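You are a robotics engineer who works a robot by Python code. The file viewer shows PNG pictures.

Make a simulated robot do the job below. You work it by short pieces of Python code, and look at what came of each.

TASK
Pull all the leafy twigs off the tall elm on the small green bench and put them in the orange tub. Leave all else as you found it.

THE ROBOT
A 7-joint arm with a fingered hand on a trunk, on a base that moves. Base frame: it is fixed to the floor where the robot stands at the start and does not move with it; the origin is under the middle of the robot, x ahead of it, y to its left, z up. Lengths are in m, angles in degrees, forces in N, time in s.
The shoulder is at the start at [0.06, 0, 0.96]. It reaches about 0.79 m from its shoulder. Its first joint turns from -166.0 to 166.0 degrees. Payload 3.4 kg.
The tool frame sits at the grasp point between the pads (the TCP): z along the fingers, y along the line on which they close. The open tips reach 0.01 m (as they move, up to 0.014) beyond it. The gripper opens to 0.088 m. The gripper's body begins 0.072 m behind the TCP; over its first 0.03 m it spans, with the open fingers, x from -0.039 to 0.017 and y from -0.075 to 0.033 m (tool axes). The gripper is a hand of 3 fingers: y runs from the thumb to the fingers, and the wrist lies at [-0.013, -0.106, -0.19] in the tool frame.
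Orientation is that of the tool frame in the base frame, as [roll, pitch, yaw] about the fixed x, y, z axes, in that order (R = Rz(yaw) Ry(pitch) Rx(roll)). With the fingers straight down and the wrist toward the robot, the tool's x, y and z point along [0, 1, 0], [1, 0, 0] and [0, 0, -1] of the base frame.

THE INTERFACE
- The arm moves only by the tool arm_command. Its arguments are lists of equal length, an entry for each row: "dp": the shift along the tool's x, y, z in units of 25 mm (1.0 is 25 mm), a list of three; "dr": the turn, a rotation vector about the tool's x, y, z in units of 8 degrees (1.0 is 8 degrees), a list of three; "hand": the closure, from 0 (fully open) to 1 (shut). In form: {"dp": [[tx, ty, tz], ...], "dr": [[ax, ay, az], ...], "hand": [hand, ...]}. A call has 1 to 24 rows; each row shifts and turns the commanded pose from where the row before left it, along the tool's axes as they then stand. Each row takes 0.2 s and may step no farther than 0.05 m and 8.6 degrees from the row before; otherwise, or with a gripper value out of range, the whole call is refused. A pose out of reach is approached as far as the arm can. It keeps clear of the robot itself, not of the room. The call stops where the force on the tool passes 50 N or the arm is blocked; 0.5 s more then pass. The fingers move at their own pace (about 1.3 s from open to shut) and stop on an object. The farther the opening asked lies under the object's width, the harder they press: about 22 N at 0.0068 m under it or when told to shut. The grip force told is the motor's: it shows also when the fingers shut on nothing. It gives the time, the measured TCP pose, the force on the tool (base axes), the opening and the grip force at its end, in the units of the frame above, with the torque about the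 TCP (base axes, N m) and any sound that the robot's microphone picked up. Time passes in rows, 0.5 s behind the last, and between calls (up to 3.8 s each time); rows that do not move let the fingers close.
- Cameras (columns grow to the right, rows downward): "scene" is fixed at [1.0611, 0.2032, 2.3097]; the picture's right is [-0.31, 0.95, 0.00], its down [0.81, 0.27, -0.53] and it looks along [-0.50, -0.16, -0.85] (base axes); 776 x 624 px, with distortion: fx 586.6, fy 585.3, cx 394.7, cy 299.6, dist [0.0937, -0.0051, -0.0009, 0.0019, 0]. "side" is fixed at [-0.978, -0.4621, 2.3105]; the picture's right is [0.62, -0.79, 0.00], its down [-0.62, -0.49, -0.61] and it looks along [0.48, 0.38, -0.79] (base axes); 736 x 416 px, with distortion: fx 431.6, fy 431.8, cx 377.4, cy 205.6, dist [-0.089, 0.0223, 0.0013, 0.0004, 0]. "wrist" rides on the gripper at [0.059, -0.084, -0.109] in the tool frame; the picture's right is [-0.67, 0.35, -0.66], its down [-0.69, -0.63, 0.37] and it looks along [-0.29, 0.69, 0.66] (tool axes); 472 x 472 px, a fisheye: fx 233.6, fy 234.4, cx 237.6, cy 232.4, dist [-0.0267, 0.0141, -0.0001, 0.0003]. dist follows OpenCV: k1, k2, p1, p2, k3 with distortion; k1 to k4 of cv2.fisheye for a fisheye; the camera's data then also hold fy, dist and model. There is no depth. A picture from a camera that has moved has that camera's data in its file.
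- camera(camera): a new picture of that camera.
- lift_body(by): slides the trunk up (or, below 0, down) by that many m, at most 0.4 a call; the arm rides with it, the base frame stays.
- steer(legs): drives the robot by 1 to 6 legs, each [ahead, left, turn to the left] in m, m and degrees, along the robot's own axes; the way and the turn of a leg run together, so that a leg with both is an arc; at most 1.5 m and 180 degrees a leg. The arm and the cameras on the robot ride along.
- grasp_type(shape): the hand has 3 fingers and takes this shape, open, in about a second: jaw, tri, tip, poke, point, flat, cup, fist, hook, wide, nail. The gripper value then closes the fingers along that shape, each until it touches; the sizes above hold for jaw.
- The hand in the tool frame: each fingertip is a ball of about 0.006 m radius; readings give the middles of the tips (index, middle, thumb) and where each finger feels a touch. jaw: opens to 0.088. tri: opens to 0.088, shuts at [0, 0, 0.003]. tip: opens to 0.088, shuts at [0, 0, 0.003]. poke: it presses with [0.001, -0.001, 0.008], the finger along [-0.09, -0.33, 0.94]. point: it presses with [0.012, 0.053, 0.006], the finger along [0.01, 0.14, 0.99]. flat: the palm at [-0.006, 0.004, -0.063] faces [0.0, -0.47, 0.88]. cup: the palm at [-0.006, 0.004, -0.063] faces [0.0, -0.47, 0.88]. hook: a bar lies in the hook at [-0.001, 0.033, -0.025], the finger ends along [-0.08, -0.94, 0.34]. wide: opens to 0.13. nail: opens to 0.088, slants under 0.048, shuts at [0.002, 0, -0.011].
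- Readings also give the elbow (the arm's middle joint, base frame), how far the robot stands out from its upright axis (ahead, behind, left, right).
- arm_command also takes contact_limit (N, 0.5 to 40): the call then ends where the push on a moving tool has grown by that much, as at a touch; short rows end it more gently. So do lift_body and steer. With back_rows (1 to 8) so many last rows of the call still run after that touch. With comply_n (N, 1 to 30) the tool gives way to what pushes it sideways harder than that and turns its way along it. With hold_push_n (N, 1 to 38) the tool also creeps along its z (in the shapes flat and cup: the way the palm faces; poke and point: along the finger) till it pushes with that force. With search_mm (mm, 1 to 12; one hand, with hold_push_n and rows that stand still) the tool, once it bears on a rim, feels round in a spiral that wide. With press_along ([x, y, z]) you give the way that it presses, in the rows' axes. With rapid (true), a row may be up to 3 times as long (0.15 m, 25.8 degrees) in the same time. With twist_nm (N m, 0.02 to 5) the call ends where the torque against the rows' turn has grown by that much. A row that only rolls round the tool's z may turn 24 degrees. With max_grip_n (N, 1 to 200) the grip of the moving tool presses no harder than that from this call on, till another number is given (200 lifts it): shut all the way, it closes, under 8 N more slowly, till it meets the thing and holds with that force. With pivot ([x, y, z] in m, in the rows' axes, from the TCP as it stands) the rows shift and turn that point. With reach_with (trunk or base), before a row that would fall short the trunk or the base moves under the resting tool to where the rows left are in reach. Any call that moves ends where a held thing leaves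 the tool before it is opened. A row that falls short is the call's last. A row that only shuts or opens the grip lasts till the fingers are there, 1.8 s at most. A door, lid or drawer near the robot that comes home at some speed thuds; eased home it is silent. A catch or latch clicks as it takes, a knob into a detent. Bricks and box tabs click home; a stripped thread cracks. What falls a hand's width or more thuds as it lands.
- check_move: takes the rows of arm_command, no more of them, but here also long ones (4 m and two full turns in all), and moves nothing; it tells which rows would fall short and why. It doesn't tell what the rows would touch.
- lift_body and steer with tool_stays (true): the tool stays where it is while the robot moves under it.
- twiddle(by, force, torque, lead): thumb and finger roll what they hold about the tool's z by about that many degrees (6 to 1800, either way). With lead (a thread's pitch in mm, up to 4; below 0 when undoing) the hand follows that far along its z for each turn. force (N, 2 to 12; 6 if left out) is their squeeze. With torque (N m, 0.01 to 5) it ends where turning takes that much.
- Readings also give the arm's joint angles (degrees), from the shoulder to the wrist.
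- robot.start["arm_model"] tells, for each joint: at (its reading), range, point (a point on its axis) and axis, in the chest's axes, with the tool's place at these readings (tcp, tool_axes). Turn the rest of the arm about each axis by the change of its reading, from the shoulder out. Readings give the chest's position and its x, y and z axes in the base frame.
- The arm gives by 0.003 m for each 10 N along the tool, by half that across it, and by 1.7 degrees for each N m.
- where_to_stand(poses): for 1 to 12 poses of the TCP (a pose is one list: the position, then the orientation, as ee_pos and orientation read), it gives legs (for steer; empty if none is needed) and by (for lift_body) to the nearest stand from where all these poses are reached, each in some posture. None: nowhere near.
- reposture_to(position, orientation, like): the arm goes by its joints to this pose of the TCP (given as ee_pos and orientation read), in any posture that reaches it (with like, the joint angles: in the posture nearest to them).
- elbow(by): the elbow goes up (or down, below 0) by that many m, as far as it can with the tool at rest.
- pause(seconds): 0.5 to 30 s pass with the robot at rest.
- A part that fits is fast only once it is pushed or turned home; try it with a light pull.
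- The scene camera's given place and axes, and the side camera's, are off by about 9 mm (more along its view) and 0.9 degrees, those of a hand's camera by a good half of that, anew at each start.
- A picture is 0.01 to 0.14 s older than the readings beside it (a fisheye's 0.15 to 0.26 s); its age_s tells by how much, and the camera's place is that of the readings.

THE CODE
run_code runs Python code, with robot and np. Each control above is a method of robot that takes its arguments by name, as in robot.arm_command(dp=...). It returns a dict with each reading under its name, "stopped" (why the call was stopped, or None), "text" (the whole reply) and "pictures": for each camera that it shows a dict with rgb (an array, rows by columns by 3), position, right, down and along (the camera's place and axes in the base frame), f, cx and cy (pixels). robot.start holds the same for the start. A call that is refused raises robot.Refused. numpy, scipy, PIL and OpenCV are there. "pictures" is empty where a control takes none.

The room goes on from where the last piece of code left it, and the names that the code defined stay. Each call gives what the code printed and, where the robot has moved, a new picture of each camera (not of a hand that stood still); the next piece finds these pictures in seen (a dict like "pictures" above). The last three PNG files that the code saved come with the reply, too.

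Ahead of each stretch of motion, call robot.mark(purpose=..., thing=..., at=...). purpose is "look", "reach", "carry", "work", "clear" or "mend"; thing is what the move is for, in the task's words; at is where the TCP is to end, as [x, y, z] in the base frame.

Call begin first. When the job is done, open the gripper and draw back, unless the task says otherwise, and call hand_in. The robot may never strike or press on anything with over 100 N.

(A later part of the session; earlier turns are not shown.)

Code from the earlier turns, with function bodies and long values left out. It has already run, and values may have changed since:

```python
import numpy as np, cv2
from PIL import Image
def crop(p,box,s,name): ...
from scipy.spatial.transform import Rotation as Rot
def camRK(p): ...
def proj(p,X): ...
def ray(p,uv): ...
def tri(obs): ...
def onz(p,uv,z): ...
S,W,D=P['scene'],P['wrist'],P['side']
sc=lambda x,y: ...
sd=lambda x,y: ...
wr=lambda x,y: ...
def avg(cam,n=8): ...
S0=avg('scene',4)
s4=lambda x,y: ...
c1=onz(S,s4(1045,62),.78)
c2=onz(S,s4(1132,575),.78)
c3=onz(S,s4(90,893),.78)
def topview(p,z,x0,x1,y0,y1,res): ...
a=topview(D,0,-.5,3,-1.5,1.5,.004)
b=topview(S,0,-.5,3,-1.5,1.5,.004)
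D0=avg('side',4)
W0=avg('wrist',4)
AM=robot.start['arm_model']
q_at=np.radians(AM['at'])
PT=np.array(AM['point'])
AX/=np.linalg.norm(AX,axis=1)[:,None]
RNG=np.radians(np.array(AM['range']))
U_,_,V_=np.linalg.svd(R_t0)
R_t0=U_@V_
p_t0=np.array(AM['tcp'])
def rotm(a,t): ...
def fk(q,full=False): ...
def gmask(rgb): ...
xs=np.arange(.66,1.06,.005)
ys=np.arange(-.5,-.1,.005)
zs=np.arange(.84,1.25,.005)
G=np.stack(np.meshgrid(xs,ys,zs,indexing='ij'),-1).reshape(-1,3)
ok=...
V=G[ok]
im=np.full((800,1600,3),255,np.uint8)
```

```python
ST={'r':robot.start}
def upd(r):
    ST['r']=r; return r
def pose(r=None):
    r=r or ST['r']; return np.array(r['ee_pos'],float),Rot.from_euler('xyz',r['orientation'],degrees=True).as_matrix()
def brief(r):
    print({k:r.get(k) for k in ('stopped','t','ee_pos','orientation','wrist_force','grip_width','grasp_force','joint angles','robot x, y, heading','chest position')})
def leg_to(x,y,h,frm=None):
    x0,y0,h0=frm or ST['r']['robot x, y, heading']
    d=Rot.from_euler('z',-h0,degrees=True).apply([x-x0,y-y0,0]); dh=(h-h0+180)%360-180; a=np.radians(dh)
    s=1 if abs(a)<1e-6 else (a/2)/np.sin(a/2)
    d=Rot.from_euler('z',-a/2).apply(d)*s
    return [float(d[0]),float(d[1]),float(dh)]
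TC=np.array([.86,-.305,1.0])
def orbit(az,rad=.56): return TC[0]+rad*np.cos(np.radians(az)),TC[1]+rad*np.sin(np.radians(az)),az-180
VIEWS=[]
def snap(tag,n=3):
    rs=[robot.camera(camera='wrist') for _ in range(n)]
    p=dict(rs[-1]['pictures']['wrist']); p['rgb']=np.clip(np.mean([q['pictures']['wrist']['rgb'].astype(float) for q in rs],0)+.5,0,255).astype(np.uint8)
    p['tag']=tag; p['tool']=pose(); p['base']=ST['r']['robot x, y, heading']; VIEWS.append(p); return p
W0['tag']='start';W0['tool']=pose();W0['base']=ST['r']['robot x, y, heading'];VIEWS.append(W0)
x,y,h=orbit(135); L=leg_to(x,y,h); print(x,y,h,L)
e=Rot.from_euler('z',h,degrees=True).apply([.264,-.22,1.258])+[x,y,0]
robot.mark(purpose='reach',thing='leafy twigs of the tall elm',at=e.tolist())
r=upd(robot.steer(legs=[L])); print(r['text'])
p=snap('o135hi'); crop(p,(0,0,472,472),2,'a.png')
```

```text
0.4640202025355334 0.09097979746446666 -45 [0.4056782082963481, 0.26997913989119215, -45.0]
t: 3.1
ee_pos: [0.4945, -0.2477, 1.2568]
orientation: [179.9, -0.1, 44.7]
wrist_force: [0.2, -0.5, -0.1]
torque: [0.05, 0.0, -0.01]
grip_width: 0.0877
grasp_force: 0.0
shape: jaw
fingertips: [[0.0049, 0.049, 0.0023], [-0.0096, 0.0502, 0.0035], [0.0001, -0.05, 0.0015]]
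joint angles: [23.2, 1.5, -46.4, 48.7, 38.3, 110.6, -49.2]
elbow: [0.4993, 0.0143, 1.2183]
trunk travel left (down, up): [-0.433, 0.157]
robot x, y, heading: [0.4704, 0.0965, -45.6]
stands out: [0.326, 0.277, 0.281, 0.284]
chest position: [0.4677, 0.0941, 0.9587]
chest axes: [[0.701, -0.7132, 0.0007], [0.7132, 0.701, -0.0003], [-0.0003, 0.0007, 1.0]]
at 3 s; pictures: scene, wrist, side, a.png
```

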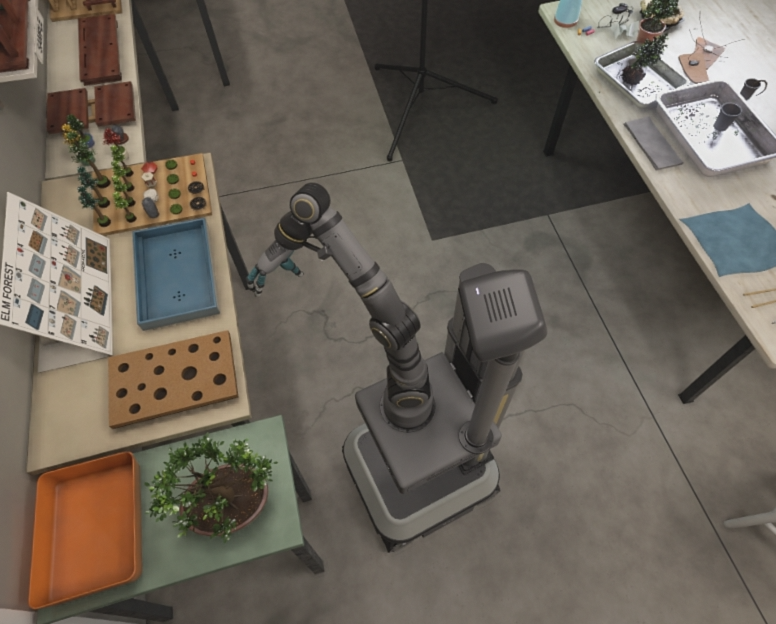

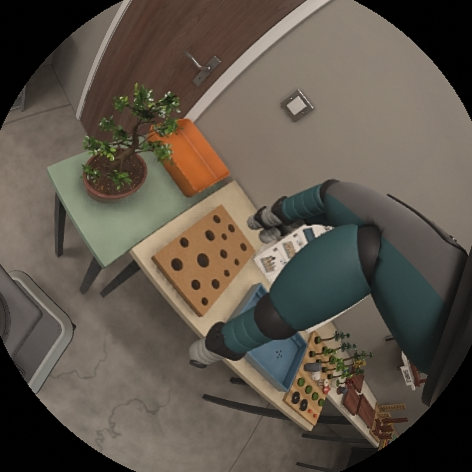

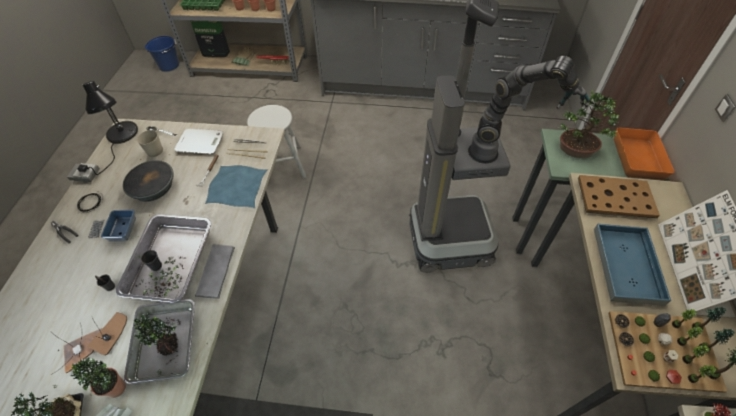

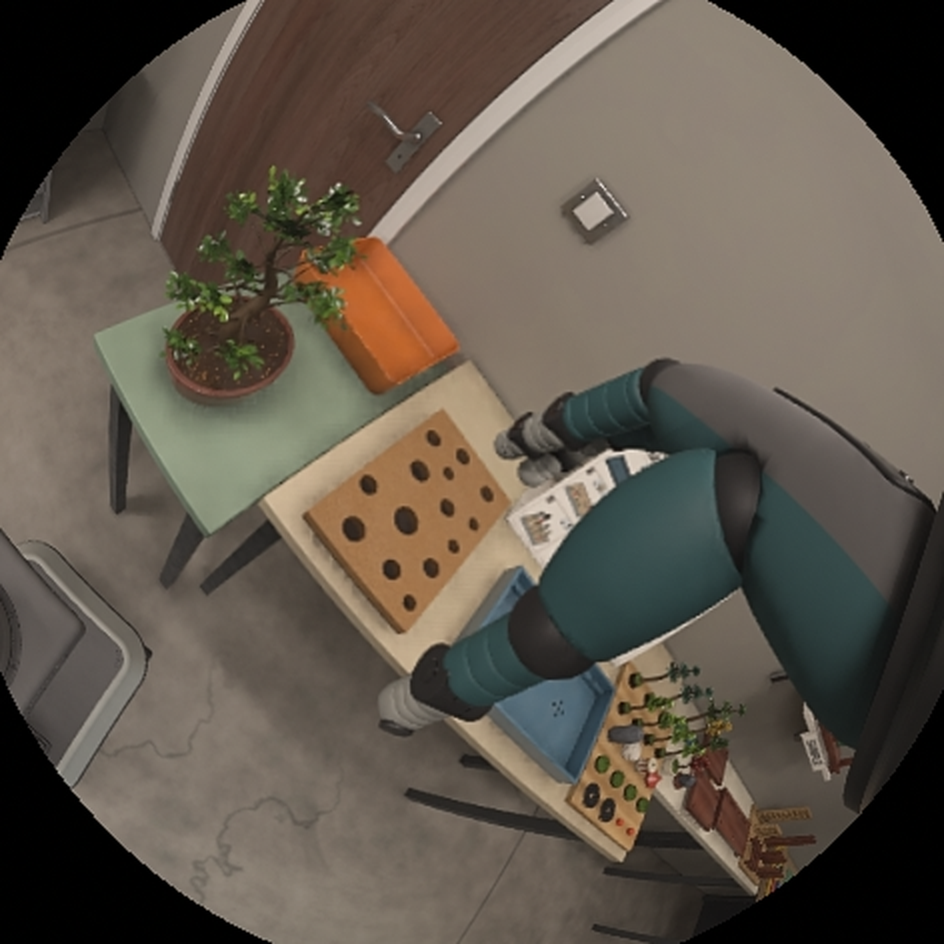

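```python
Rt,pt=None,None
# camera mount in the tool frame, from the reported data
Ms=[];Cs=[]
for p in VIEWS:
    t,R=p['tool']; Rc,_=camRK(p); Ms.append(Rc@R); Cs.append(R.T@(p['position']-t))
CM=Rot.from_matrix(Ms).mean().as_matrix(); CP=np.mean(Cs,0); print(CM,CP,Cs)
def chest(r=None):
    r=r or ST['r']; A=np.array(r['chest axes']).T; U,_,V=np.linalg.svd(A); return np.array(r['chest position'],float),U@V
def ik(p,R,q0,ch=None,it=60,wnull=0.0):
    cp,cR=ch or chest(); p=cR.T@(p-cp); R=cR.T@R; q=np.array(q0,float).copy()
    for k in range(it):
        t,Rr,pts,axs=fk(q,True)
        e=np.r_[p-t,0.2*Rot.from_matrix(R@Rr.T).as_rotvec()]
        if np.linalg.norm(e)<2e-4: break
        J=np.vstack([np.cross(axs,t-pts).T,0.2*axs.T])
        mid=RNG.mean(1);half=(RNG[:,1]-RNG[:,0])/2; s=np.clip((q-mid)/half,-.999,.999)
        w=1/(1+2*s**8/(1.02-s**2))
        Jw=J*w
        dq=w*(J.T@np.linalg.solve(Jw@J.T+1e-4*np.eye(6),e))
        m=np.abs(dq).max()
        if m>.3: dq*=.3/m
        q=np.clip(q+dq,RNG[:,0],RNG[:,1])
    return q,np.linalg.norm(e)
def qnow(): return np.radians(ST['r']['joint angles'])
def rows_from(path,p0=None,R0=None):
    if p0 is None: p0,R0=pose()
    dp=[];dr=[]
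    for p,R in path:
        dp.append((R0.T@(p-p0)/.025).tolist()); dr.append((Rot.from_matrix(R0.T@R).as_rotvec(degrees=True)/8).tolist()); p0,R0=p,R
    return dp,dr
def line(p0,R0,p1,R1,step=.04,ang=7.5,n=None):
    rv=Rot.from_matrix(R0.T@R1).as_rotvec()
    n=n or max(1,int(np.ceil(max(np.linalg.norm(p1-p0)/step,np.degrees(np.linalg.norm(rv))/ang))))
    return [(p0+(p1-p0)*s,R0@Rot.from_rotvec(rv*s).as_matrix()) for s in np.arange(1,n+1)/n]
def fakecam(t,R):
    p=dict(W0); Rc=CM@R.T; p.update(position=t+R@CP,right=Rc[0],down=Rc[1],along=Rc[2]); return p
from scipy.optimize import least_squares
t0,R0=pose()
az=np.radians(142);el=np.radians(27);dist=.285
C=TC+dist*np.array([np.cos(az)*np.cos(el),np.sin(az)*np.cos(el),np.sin(el)])
def res(rv):
    R=Rot.from_rotvec(rv).as_matrix()@R0; t=C-R@CP
    return np.r_[(proj(fakecam(t,R),TC)[0]-(150,155))*.1,rv]
rv=least_squares(res,np.zeros(3)).x; R1=Rot.from_rotvec(rv).as_matrix()@R0; t1=C-R1@CP
print(np.degrees(rv),t1,R1)
tips=np.array([[.005,.049,.002],[-.01,.05,.003],[0,-.05,0],[0,.06,-.05]])@R1.T+t1
print(tips,np.hypot(*(tips[:,:2]-TC[:2]).T),[np.linalg.norm(V-a,axis=1).min() for a in tips])
q,e=ik(t1,R1,qnow());print(np.degrees(q),e)
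uv=proj(fakecam(t1,R1),V); im=VIEWS[-1]['rgb'].copy()
for u in uv: cv2.circle(im,(int(u[0]),int(u[1])),1,(255,0,0),-1)
Image.fromarray(im).save('a.png')
dp,dr=rows_from(line(t0,R0,t1,R1)); print(robot.check_move(dp=dp,dr=dr,hand=[0]*len(dp))['text'])
```

```text
[[-0.6701  0.3483 -0.6554]
 [-0.685  -0.6303  0.3654]
 [-0.2859  0.6938  0.661 ]] [ 0.0598 -0.0841 -0.11  ] [array([ 0.0588, -0.0848, -0.1093]), array([ 0.0607, -0.0834, -0.1106])]
[-13.3844 -11.8725  -6.3542] [ 0.6838 -0.275   1.0506] [[ 0.7845  0.5894  0.193 ]
 [ 0.6202 -0.7466 -0.241 ]
 [ 0.0021  0.3087 -0.9512]]
[[ 0.717  -0.309   1.0639]
 [ 0.706  -0.3193  1.0632]
 [ 0.6543 -0.2377  1.0352]
 [ 0.7095 -0.3078  1.1167]] [0.1431 0.1547 0.2164 0.1505] [np.float64(0.07237514439499958), np.float64(0.0812667014747841), np.float64(0.10640972369325571), np.float64(0.09875353437244376)]
[  9.4612 -29.3836 -12.6246 125.7919  16.0387  30.7347 -27.1475] 4.965534164536538e-06
every row is in reach
fingertips at the last pose, as now bent (base frame): [[0.718, -0.309, 1.064], [0.708, -0.318, 1.063], [0.656, -0.238, 1.034]]
at 3 s; pictures: scene, wrist, side, a.png
```

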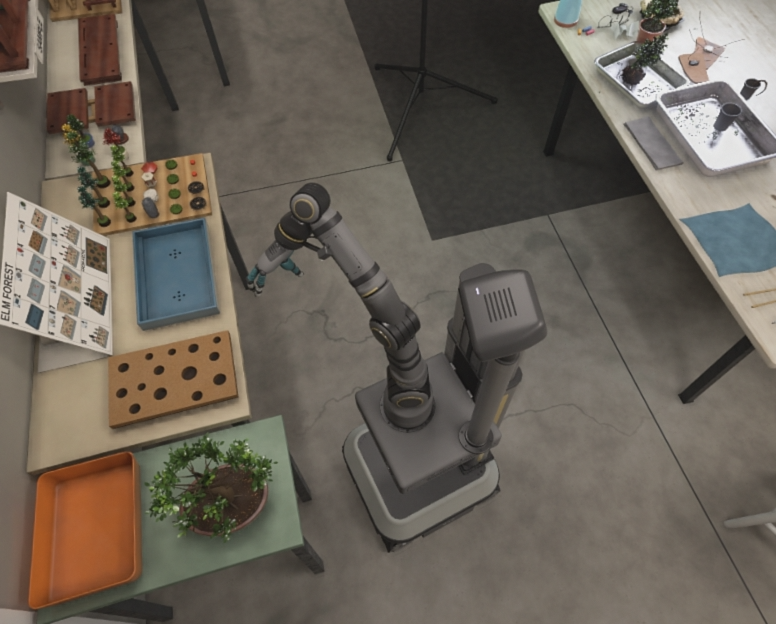

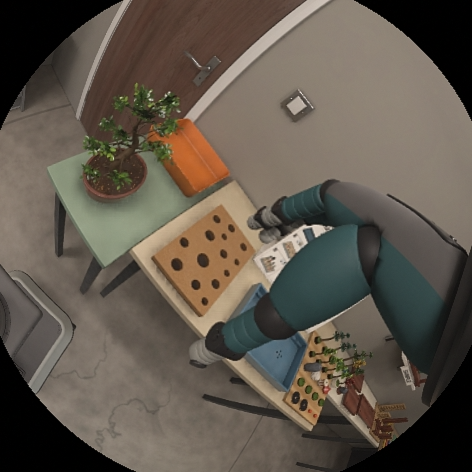

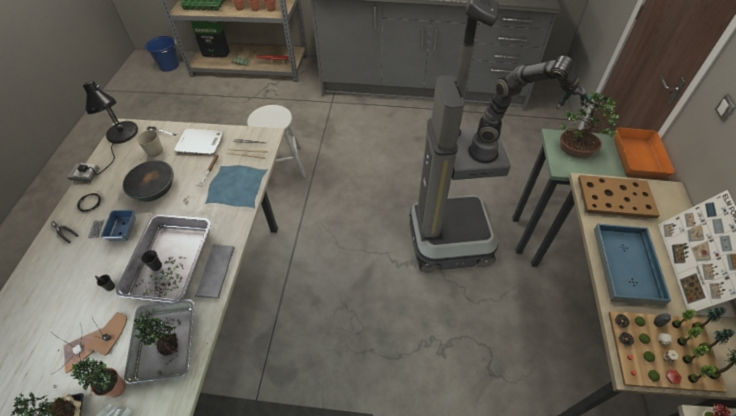

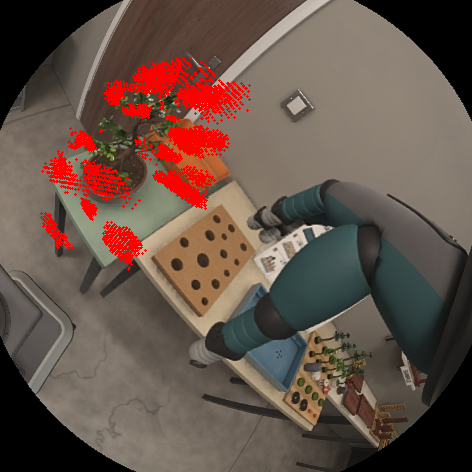

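```python
def run(path,hand,**kw):
    dp,dr=rows_from(path)
    if np.isscalar(hand): hand=[hand]*len(dp)
    return upd(robot.arm_command(dp=dp,dr=dr,hand=[float(h) for h in hand],**kw))
t1=t1+np.array([-.006,.003,0.003])
robot.mark(purpose='reach',thing='leafy twigs of the tall elm',at=t1.tolist())
r=run(line(t0,R0,t1,R1),0); brief(r)
p=snap('o135'); crop(p,(10,20,280,290),4,'a.png')
```

```text
{'stopped': None, 't': 5.9, 'ee_pos': [0.6786, -0.2723, 1.0527], 'orientation': [162.1, -0.2, 38.2], 'wrist_force': [-0.1, -0.8, 0.7], 'grip_width': 0.0877, 'grasp_force': 0.0, 'joint angles': [14.4, -29.2, -10.3, 125.6, 20.9, 32.2, -31.8], 'robot x, y, heading': [0.4702, 0.0966, -45.6], 'chest position': [0.4676, 0.0944, 0.9585]}
at 6 s; pictures: scene, wrist, side, a.png
```

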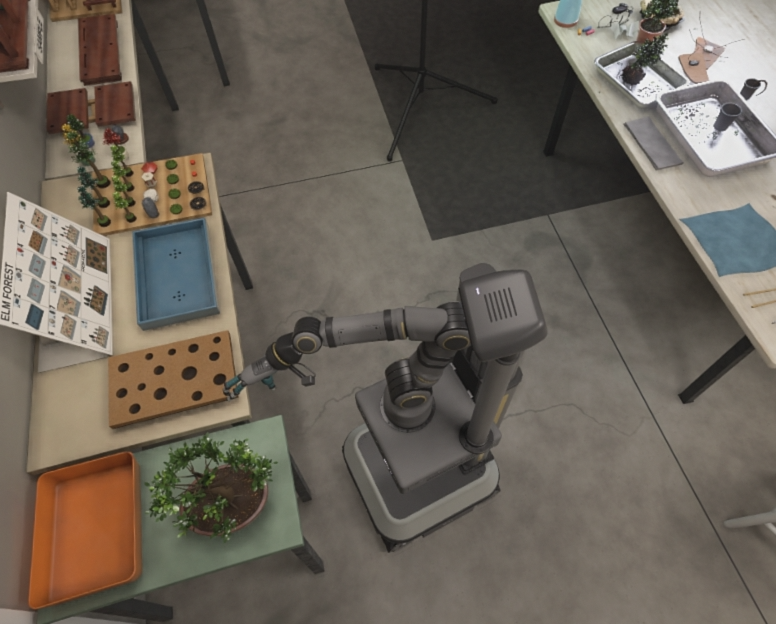

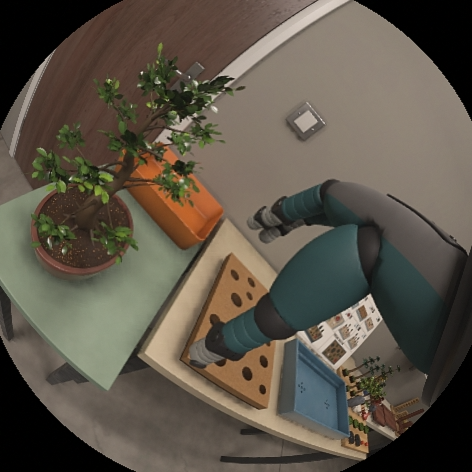

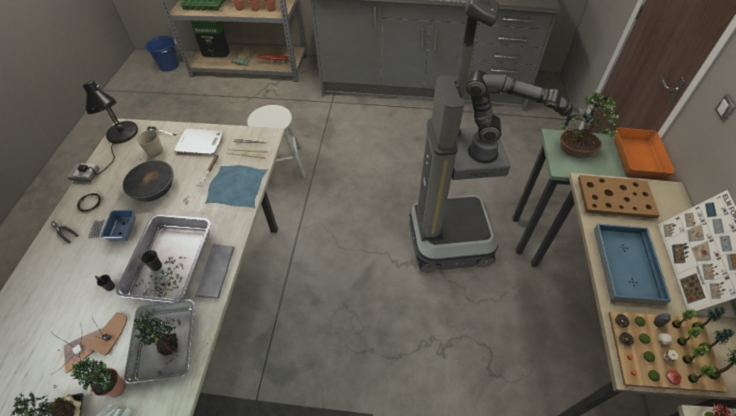

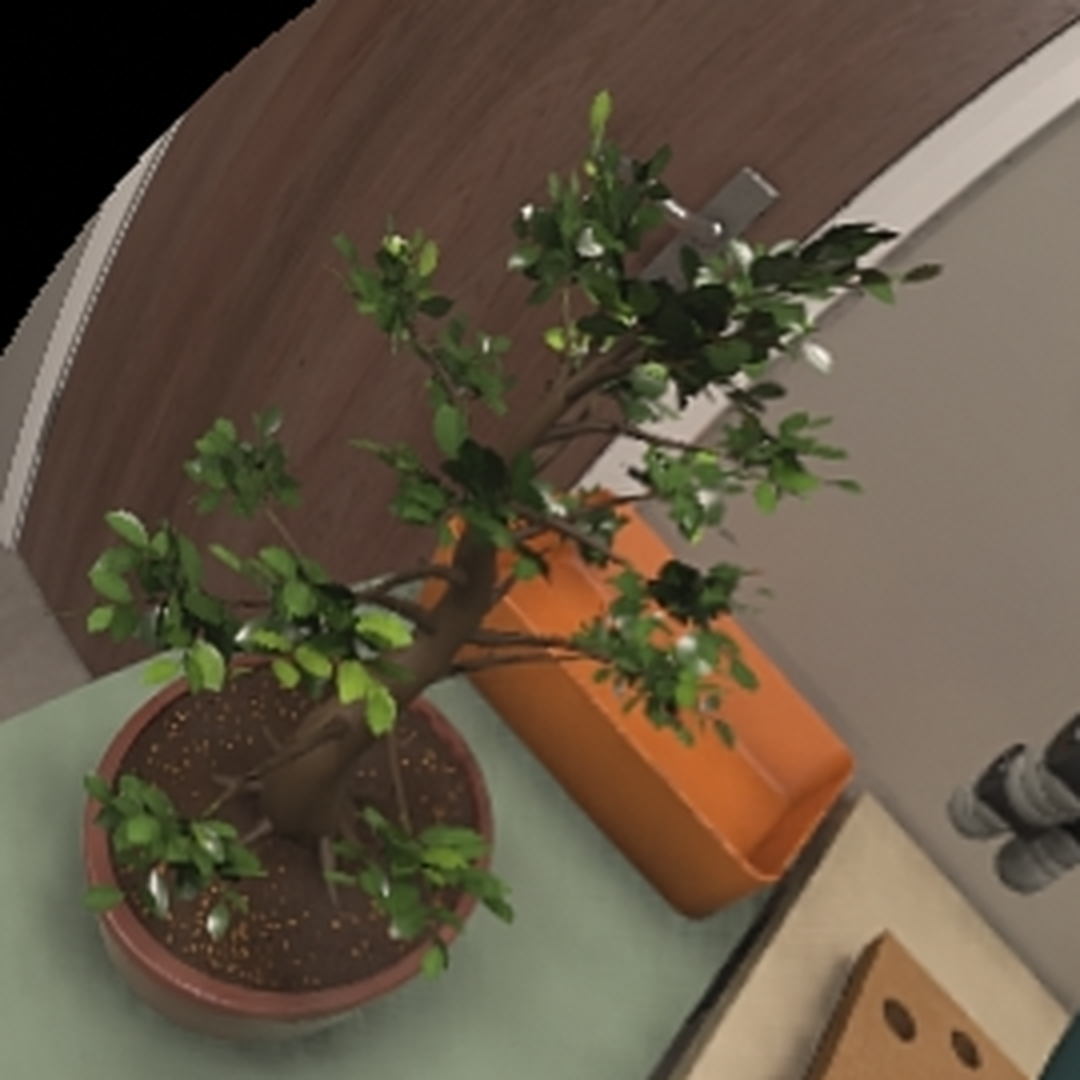

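```python
def enh(rgb,g=.7,gain=1.25):
    return np.clip(255*(rgb/255.)**g*gain-25,0,255).astype(np.uint8)
def crop2(p,box,s,name,g=.7,gain=1.35):
    a=enh(p['rgb'],g,gain); im=Image.fromarray(a).crop(box); im=im.resize((im.width*s,im.height*s),Image.BICUBIC); im.save(name)
pp=avg('wrist',8); VIEWS[-1]['rgb']=pp['rgb']; p=VIEWS[-1]
crop2(p,(25,140,165,280),8,'a.png')
crop2(p,(85,35,255,205),7,'b.png')
crop2(VIEWS[1],(70,75,190,205),8,'c.png')
```

```text
at 6 s; pictures: a.png, b.png, c.png
```

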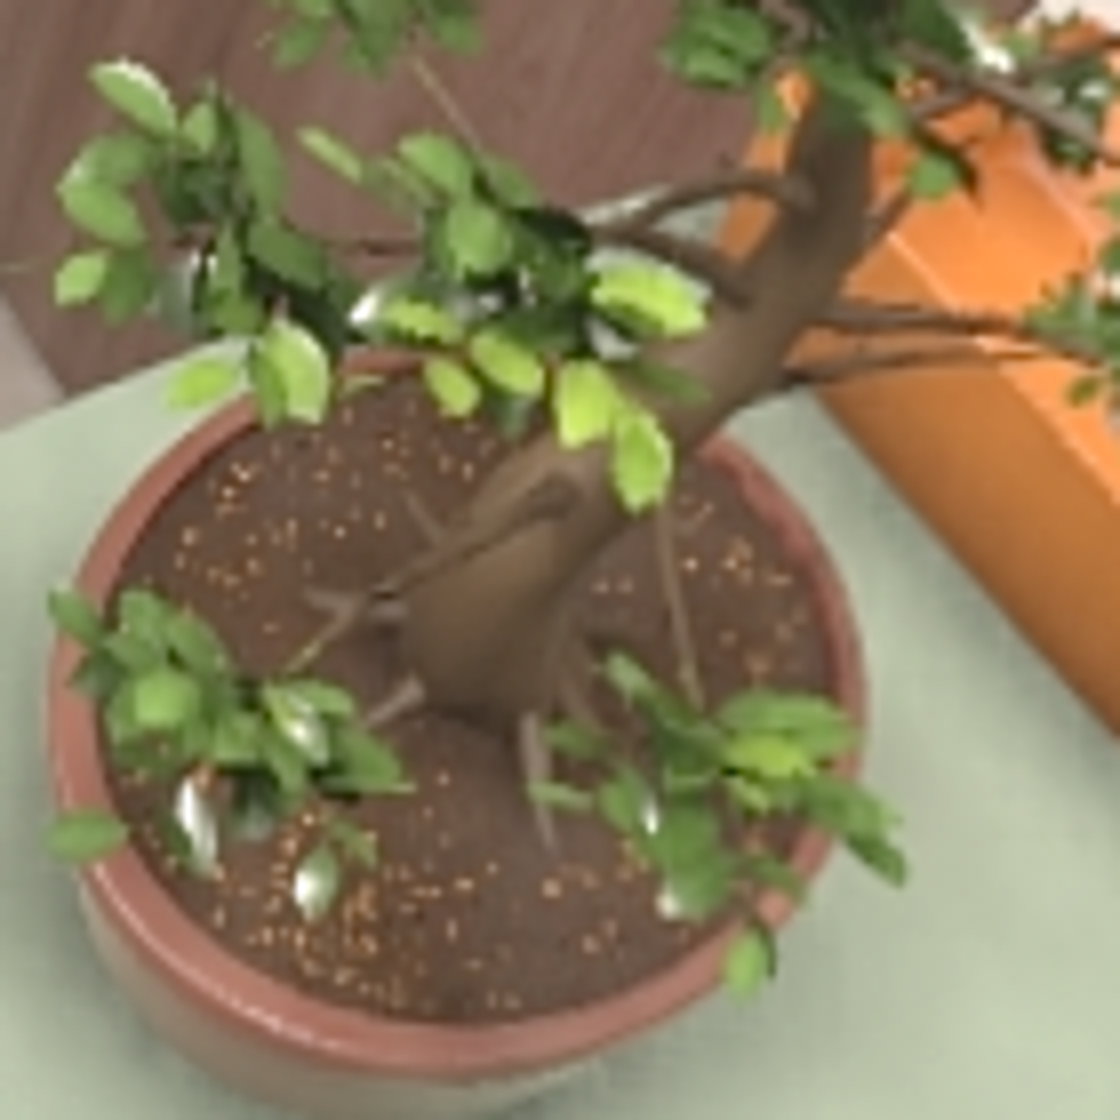

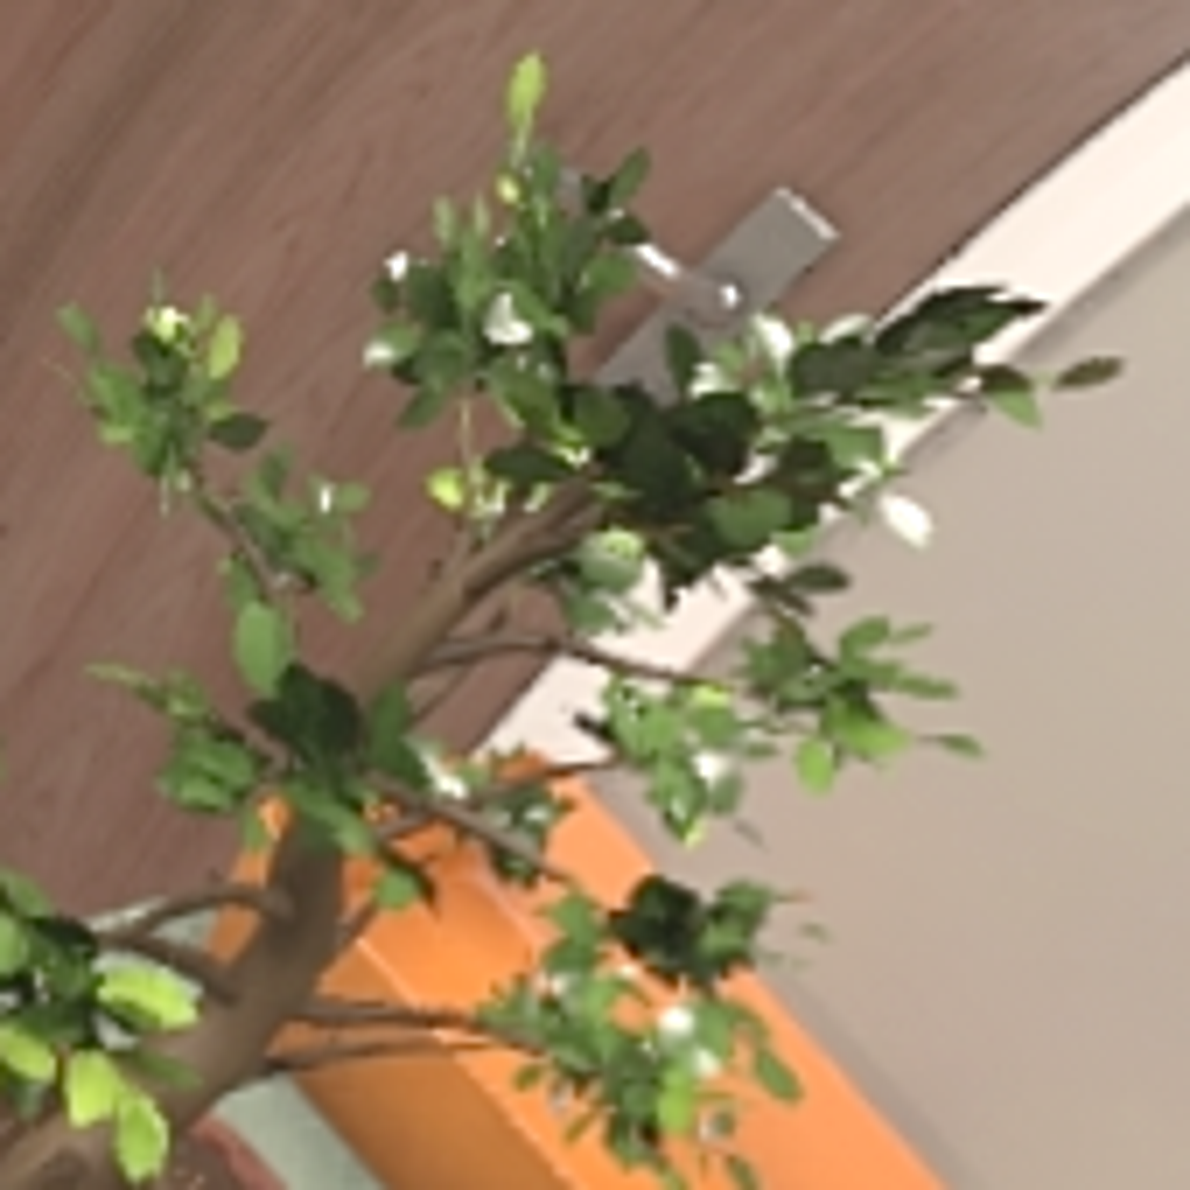

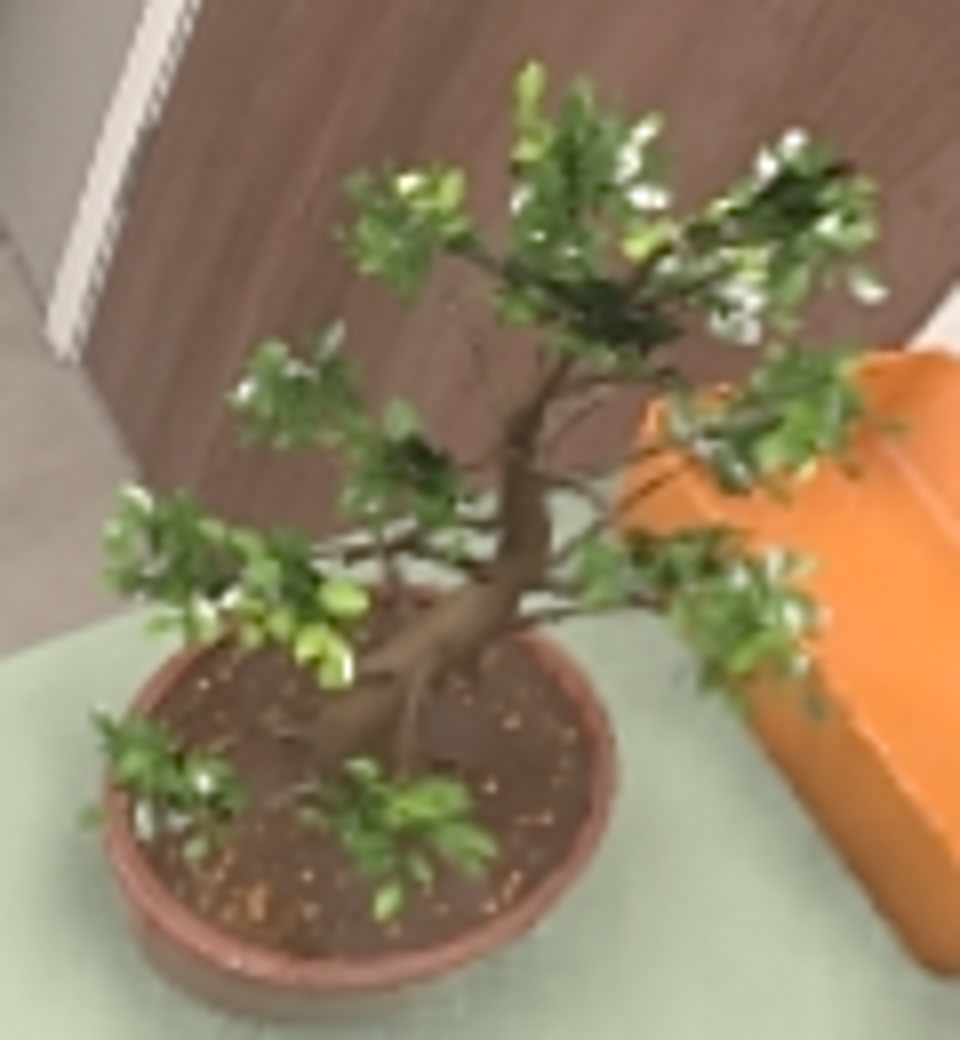

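```python
ok=np.ones(len(V),bool)
for p in VIEWS[1:]:
    m=cv2.dilate(gmask(p['rgb']).astype(np.uint8),np.ones((7,7),np.uint8))
    uv=np.round(proj(p,V)+(-2,0)).astype(int).clip(0,471)
    ok&=m[uv[:,1],uv[:,0]]>0
V2=V[ok]; print(len(V2),V2.min(0),V2.max(0))
t,R=pose(); tips=np.array([[.005,.049,.002],[-.01,.05,.003],[0,-.05,0],[0,.06,-.05]])@R.T+t
for d in range(0,-111,-10):
    T=Rot.from_euler('z',d,degrees=True).apply(tips-TC)+TC
    print(d,np.round([np.linalg.norm(V2-a,axis=1).min() for a in T],3))
```

```text
3103 [ 0.745 -0.425  0.895] [ 0.975 -0.185  1.125]
0 [0.089 0.097 0.124 0.105]
-10 [0.083 0.098 0.118 0.095]
-20 [0.071 0.085 0.105 0.087]
-30 [0.063 0.076 0.093 0.082]
-40 [0.055 0.065 0.089 0.081]
-50 [0.048 0.056 0.096 0.083]
-60 [0.049 0.054 0.11  0.088]
-70 [0.061 0.062 0.12  0.096]
-80 [0.078 0.077 0.131 0.105]
-90 [0.088 0.091 0.136 0.107]
-100 [0.079 0.092 0.126 0.106]
-110 [0.072 0.085 0.12  0.103]
at 6 s; pictures: none, as the robot has not moved
```

```python
def drive(x,y,h,purpose='reach',thing='leafy twigs of the tall elm'):
    x0,y0,h0=ST['r']['robot x, y, heading']; t,R=pose()
    e=Rot.from_euler('z',h-h0,degrees=True).apply(t-[x0,y0,0])+[x,y,0]
    robot.mark(purpose=purpose,thing=thing,at=e.tolist())
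    r=upd(robot.steer(legs=[leg_to(x,y,h)])); brief(r); return r
for i,az in enumerate((108,82)):
    r=drive(*orbit(az,.565))
    if r['stopped']: break
    p=snap('o%d'%az,5); crop2(p,(10,20,280,290),4,'ab'[i]+'.png')
```

```text
{'stopped': None, 't': 8.0, 'ee_pos': [0.7086, -0.1919, 1.0532], 'orientation': [162.0, -0.2, 11.9], 'wrist_force': [0.0, -0.3, -0.2], 'grip_width': 0.0877, 'grasp_force': 0.0, 'joint angles': [14.4, -29.3, -10.2, 125.6, 20.9, 32.2, -31.8], 'robot x, y, heading': [0.6816, 0.2323, -71.7], 'chest position': [0.6833, 0.2316, 0.9586]}
{'stopped': None, 't': 10.0, 'ee_pos': [0.7735, -0.137, 1.0526], 'orientation': [162.0, -0.1, -14.1], 'wrist_force': [-0.2, -0.1, 0.3], 'grip_width': 0.0877, 'grasp_force': 0.1, 'joint angles': [14.4, -29.3, -10.2, 125.6, 20.9, 32.2, -31.8], 'robot x, y, heading': [0.9388, 0.2507, -97.8], 'chest position': [0.9368, 0.2535, 0.9589]}
at 10 s; pictures: scene, wrist, side, a.png, b.png
```

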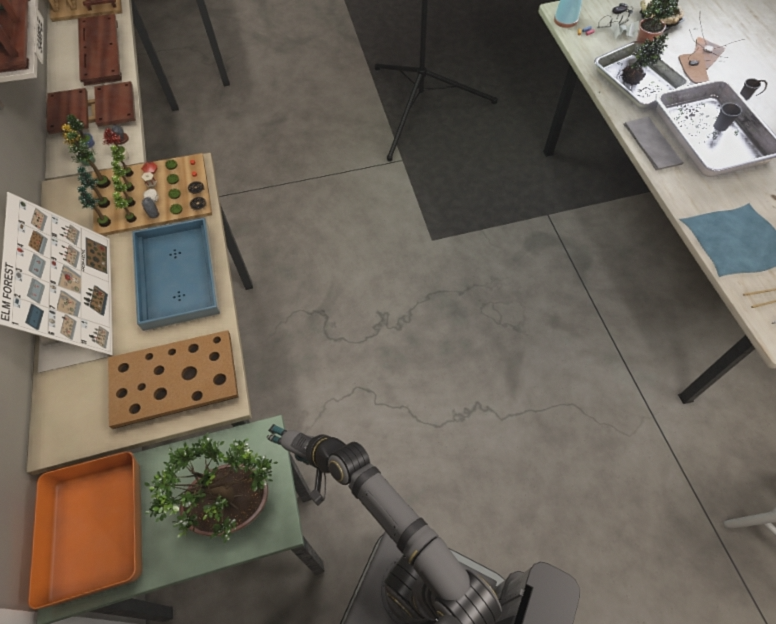

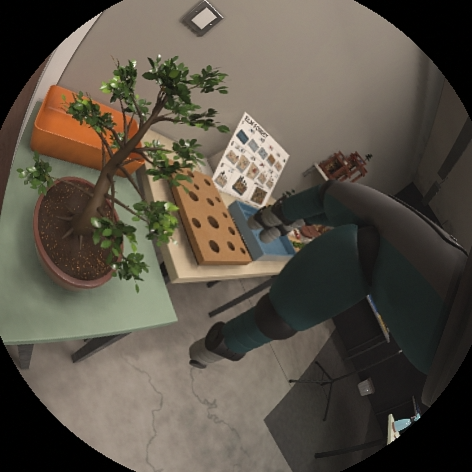

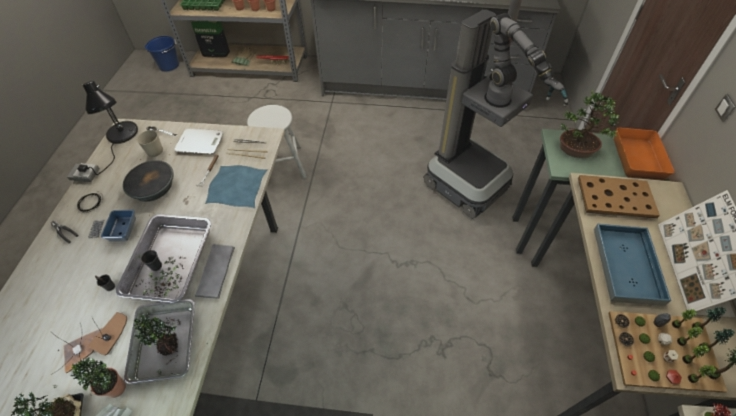

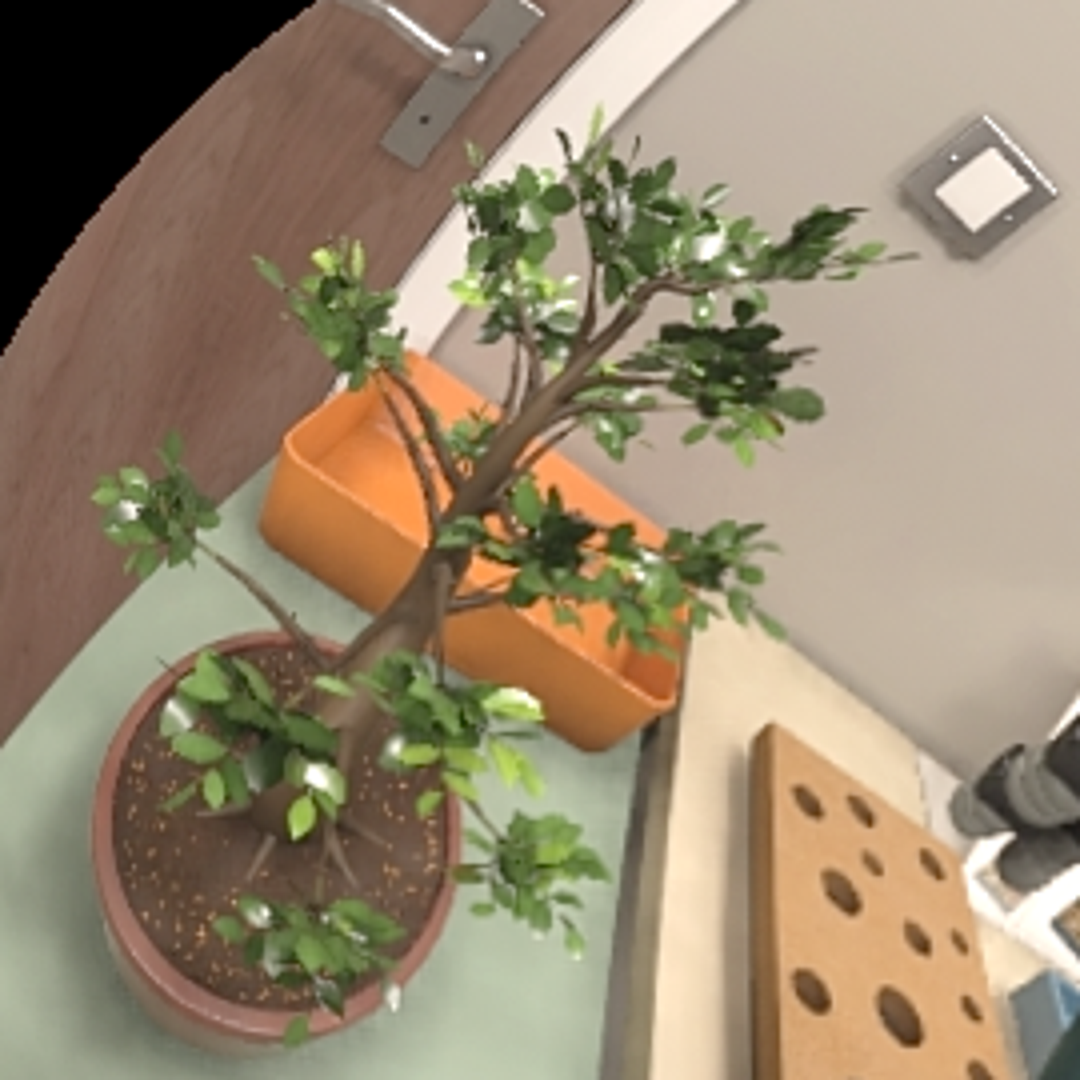

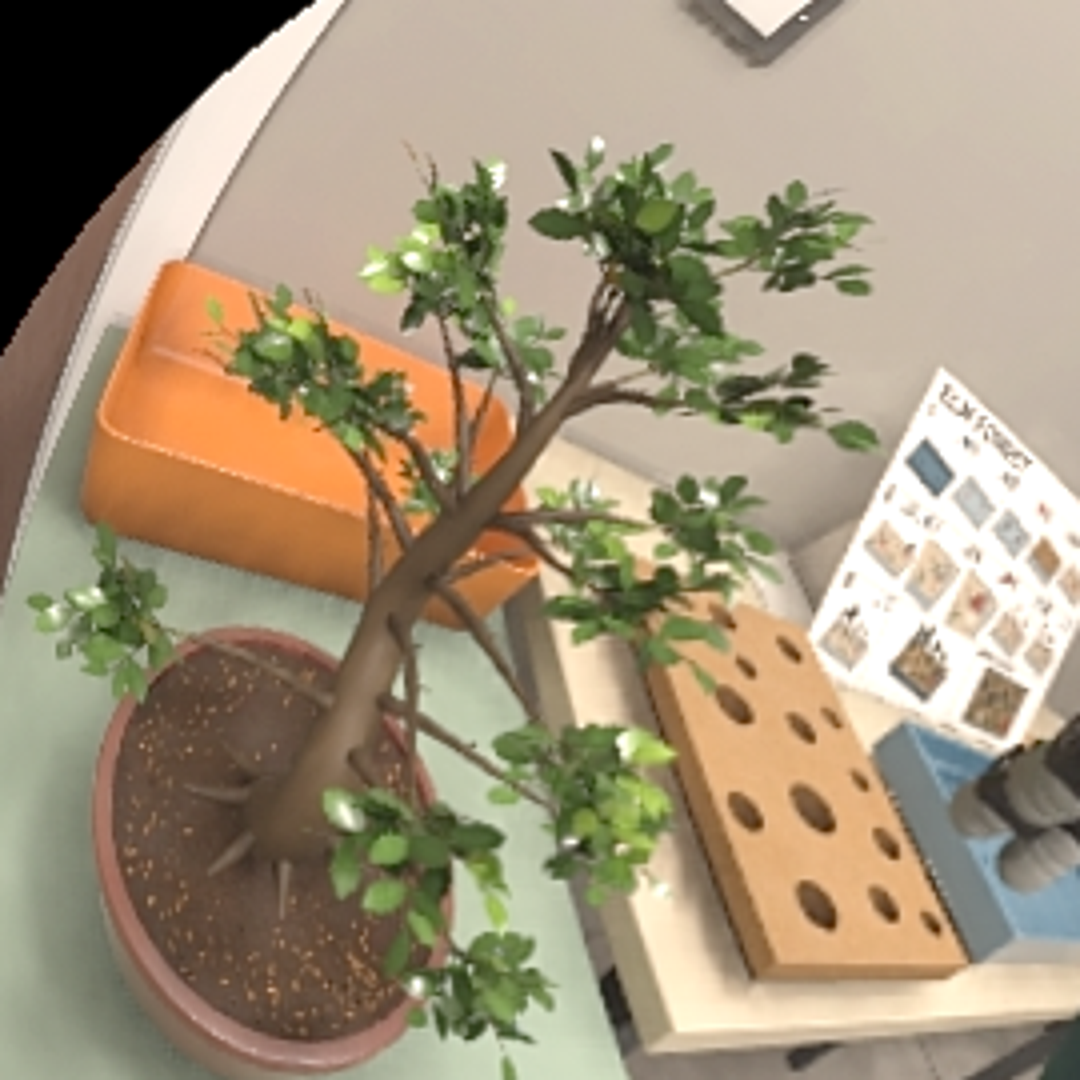

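```python
r=drive(*orbit(55,.56))
p=snap('o55',5); crop2(p,(10,20,280,290),4,'a.png')
```

```text
{'stopped': None, 't': 12.1, 'ee_pos': [0.8483, -0.1132, 1.0527], 'orientation': [162.0, -0.2, -42.4], 'wrist_force': [-0.1, -0.1, 0.6], 'grip_width': 0.0877, 'grasp_force': 0.1, 'joint angles': [14.4, -29.3, -10.2, 125.6, 20.9, 32.2, -31.8], 'robot x, y, heading': [1.1773, 0.154, -126.2], 'chest position': [1.1782, 0.1556, 0.9595]}
at 12 s; pictures: scene, wrist, side, a.png
```

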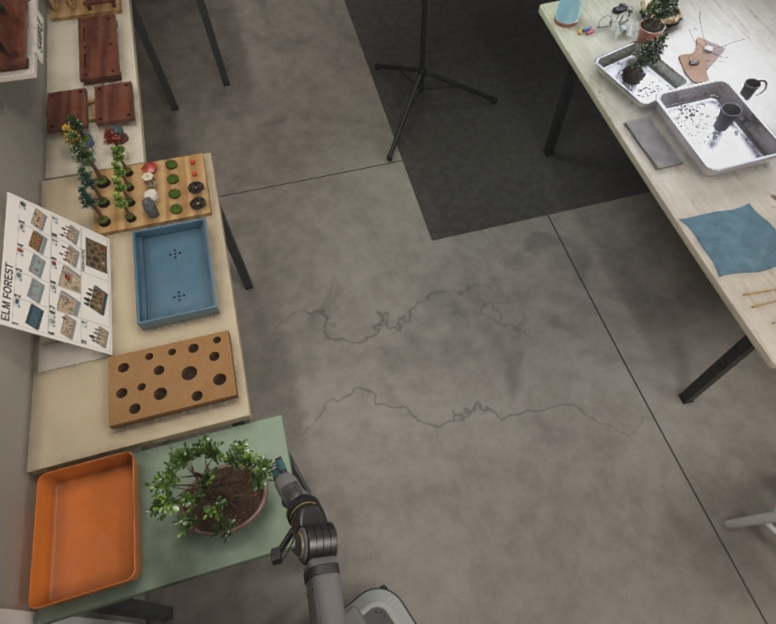

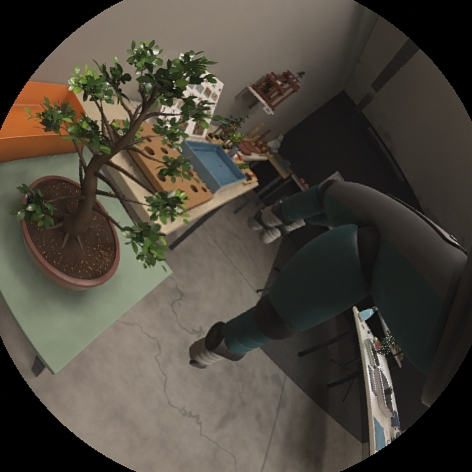

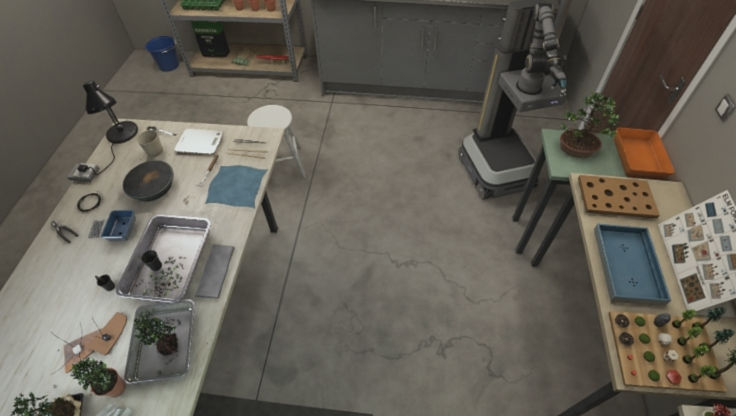

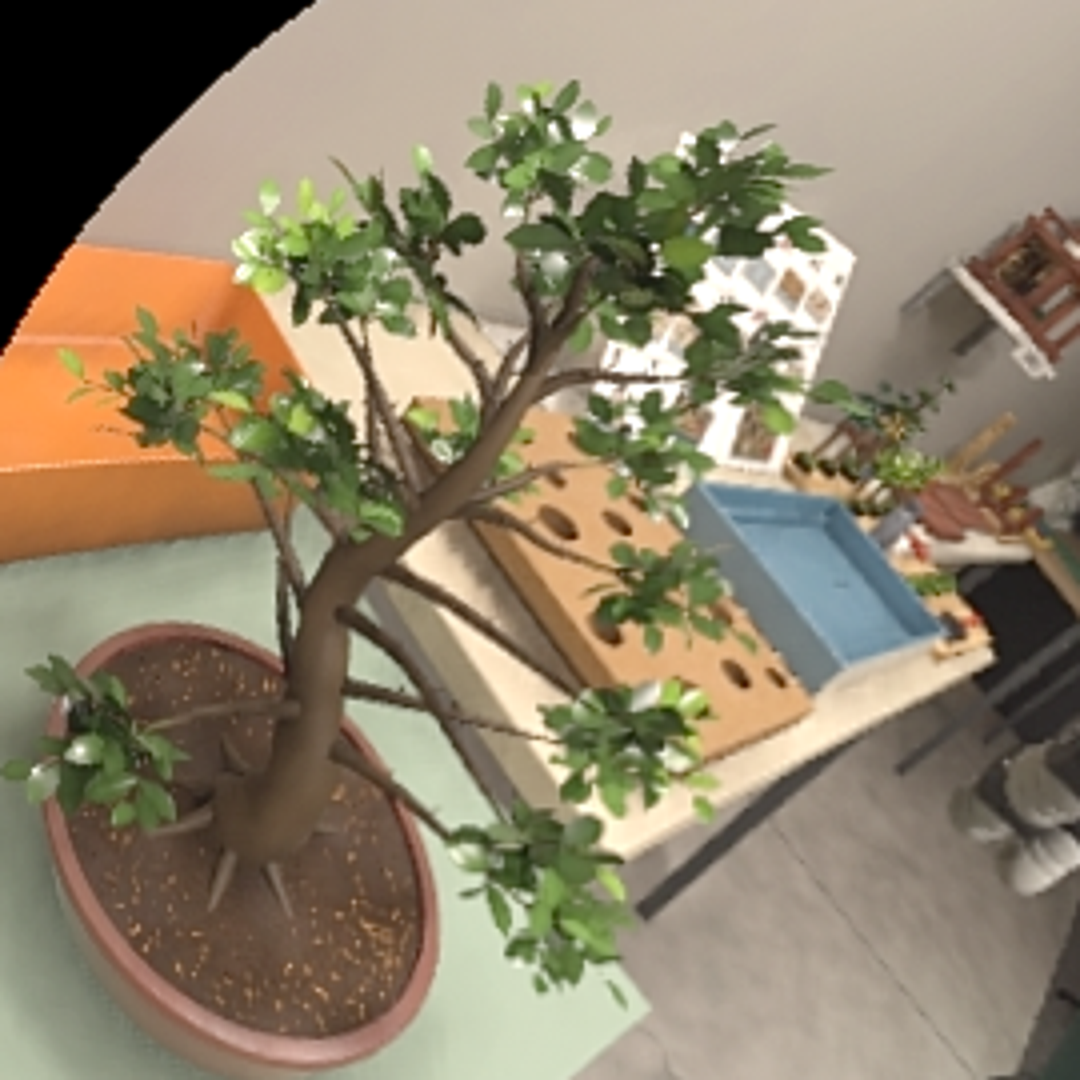

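```python
r=drive(*orbit(30,.56))
p=snap('o30',5); crop2(p,(10,20,280,290),4,'a.png')
```

```text
{'stopped': None, 't': 14.2, 'ee_pos': [0.9382, -0.1379, 1.053], 'orientation': [162.0, -0.1, -66.1], 'wrist_force': [0.8, -0.1, 0.0], 'grip_width': 0.0877, 'grasp_force': 0.1, 'joint angles': [14.4, -29.3, -10.2, 125.6, 20.9, 32.2, -31.8], 'robot x, y, heading': [1.3459, -0.023, -149.8], 'chest position': [1.3488, -0.0245, 0.9588]}
at 14 s; pictures: scene, wrist, side, a.png
```

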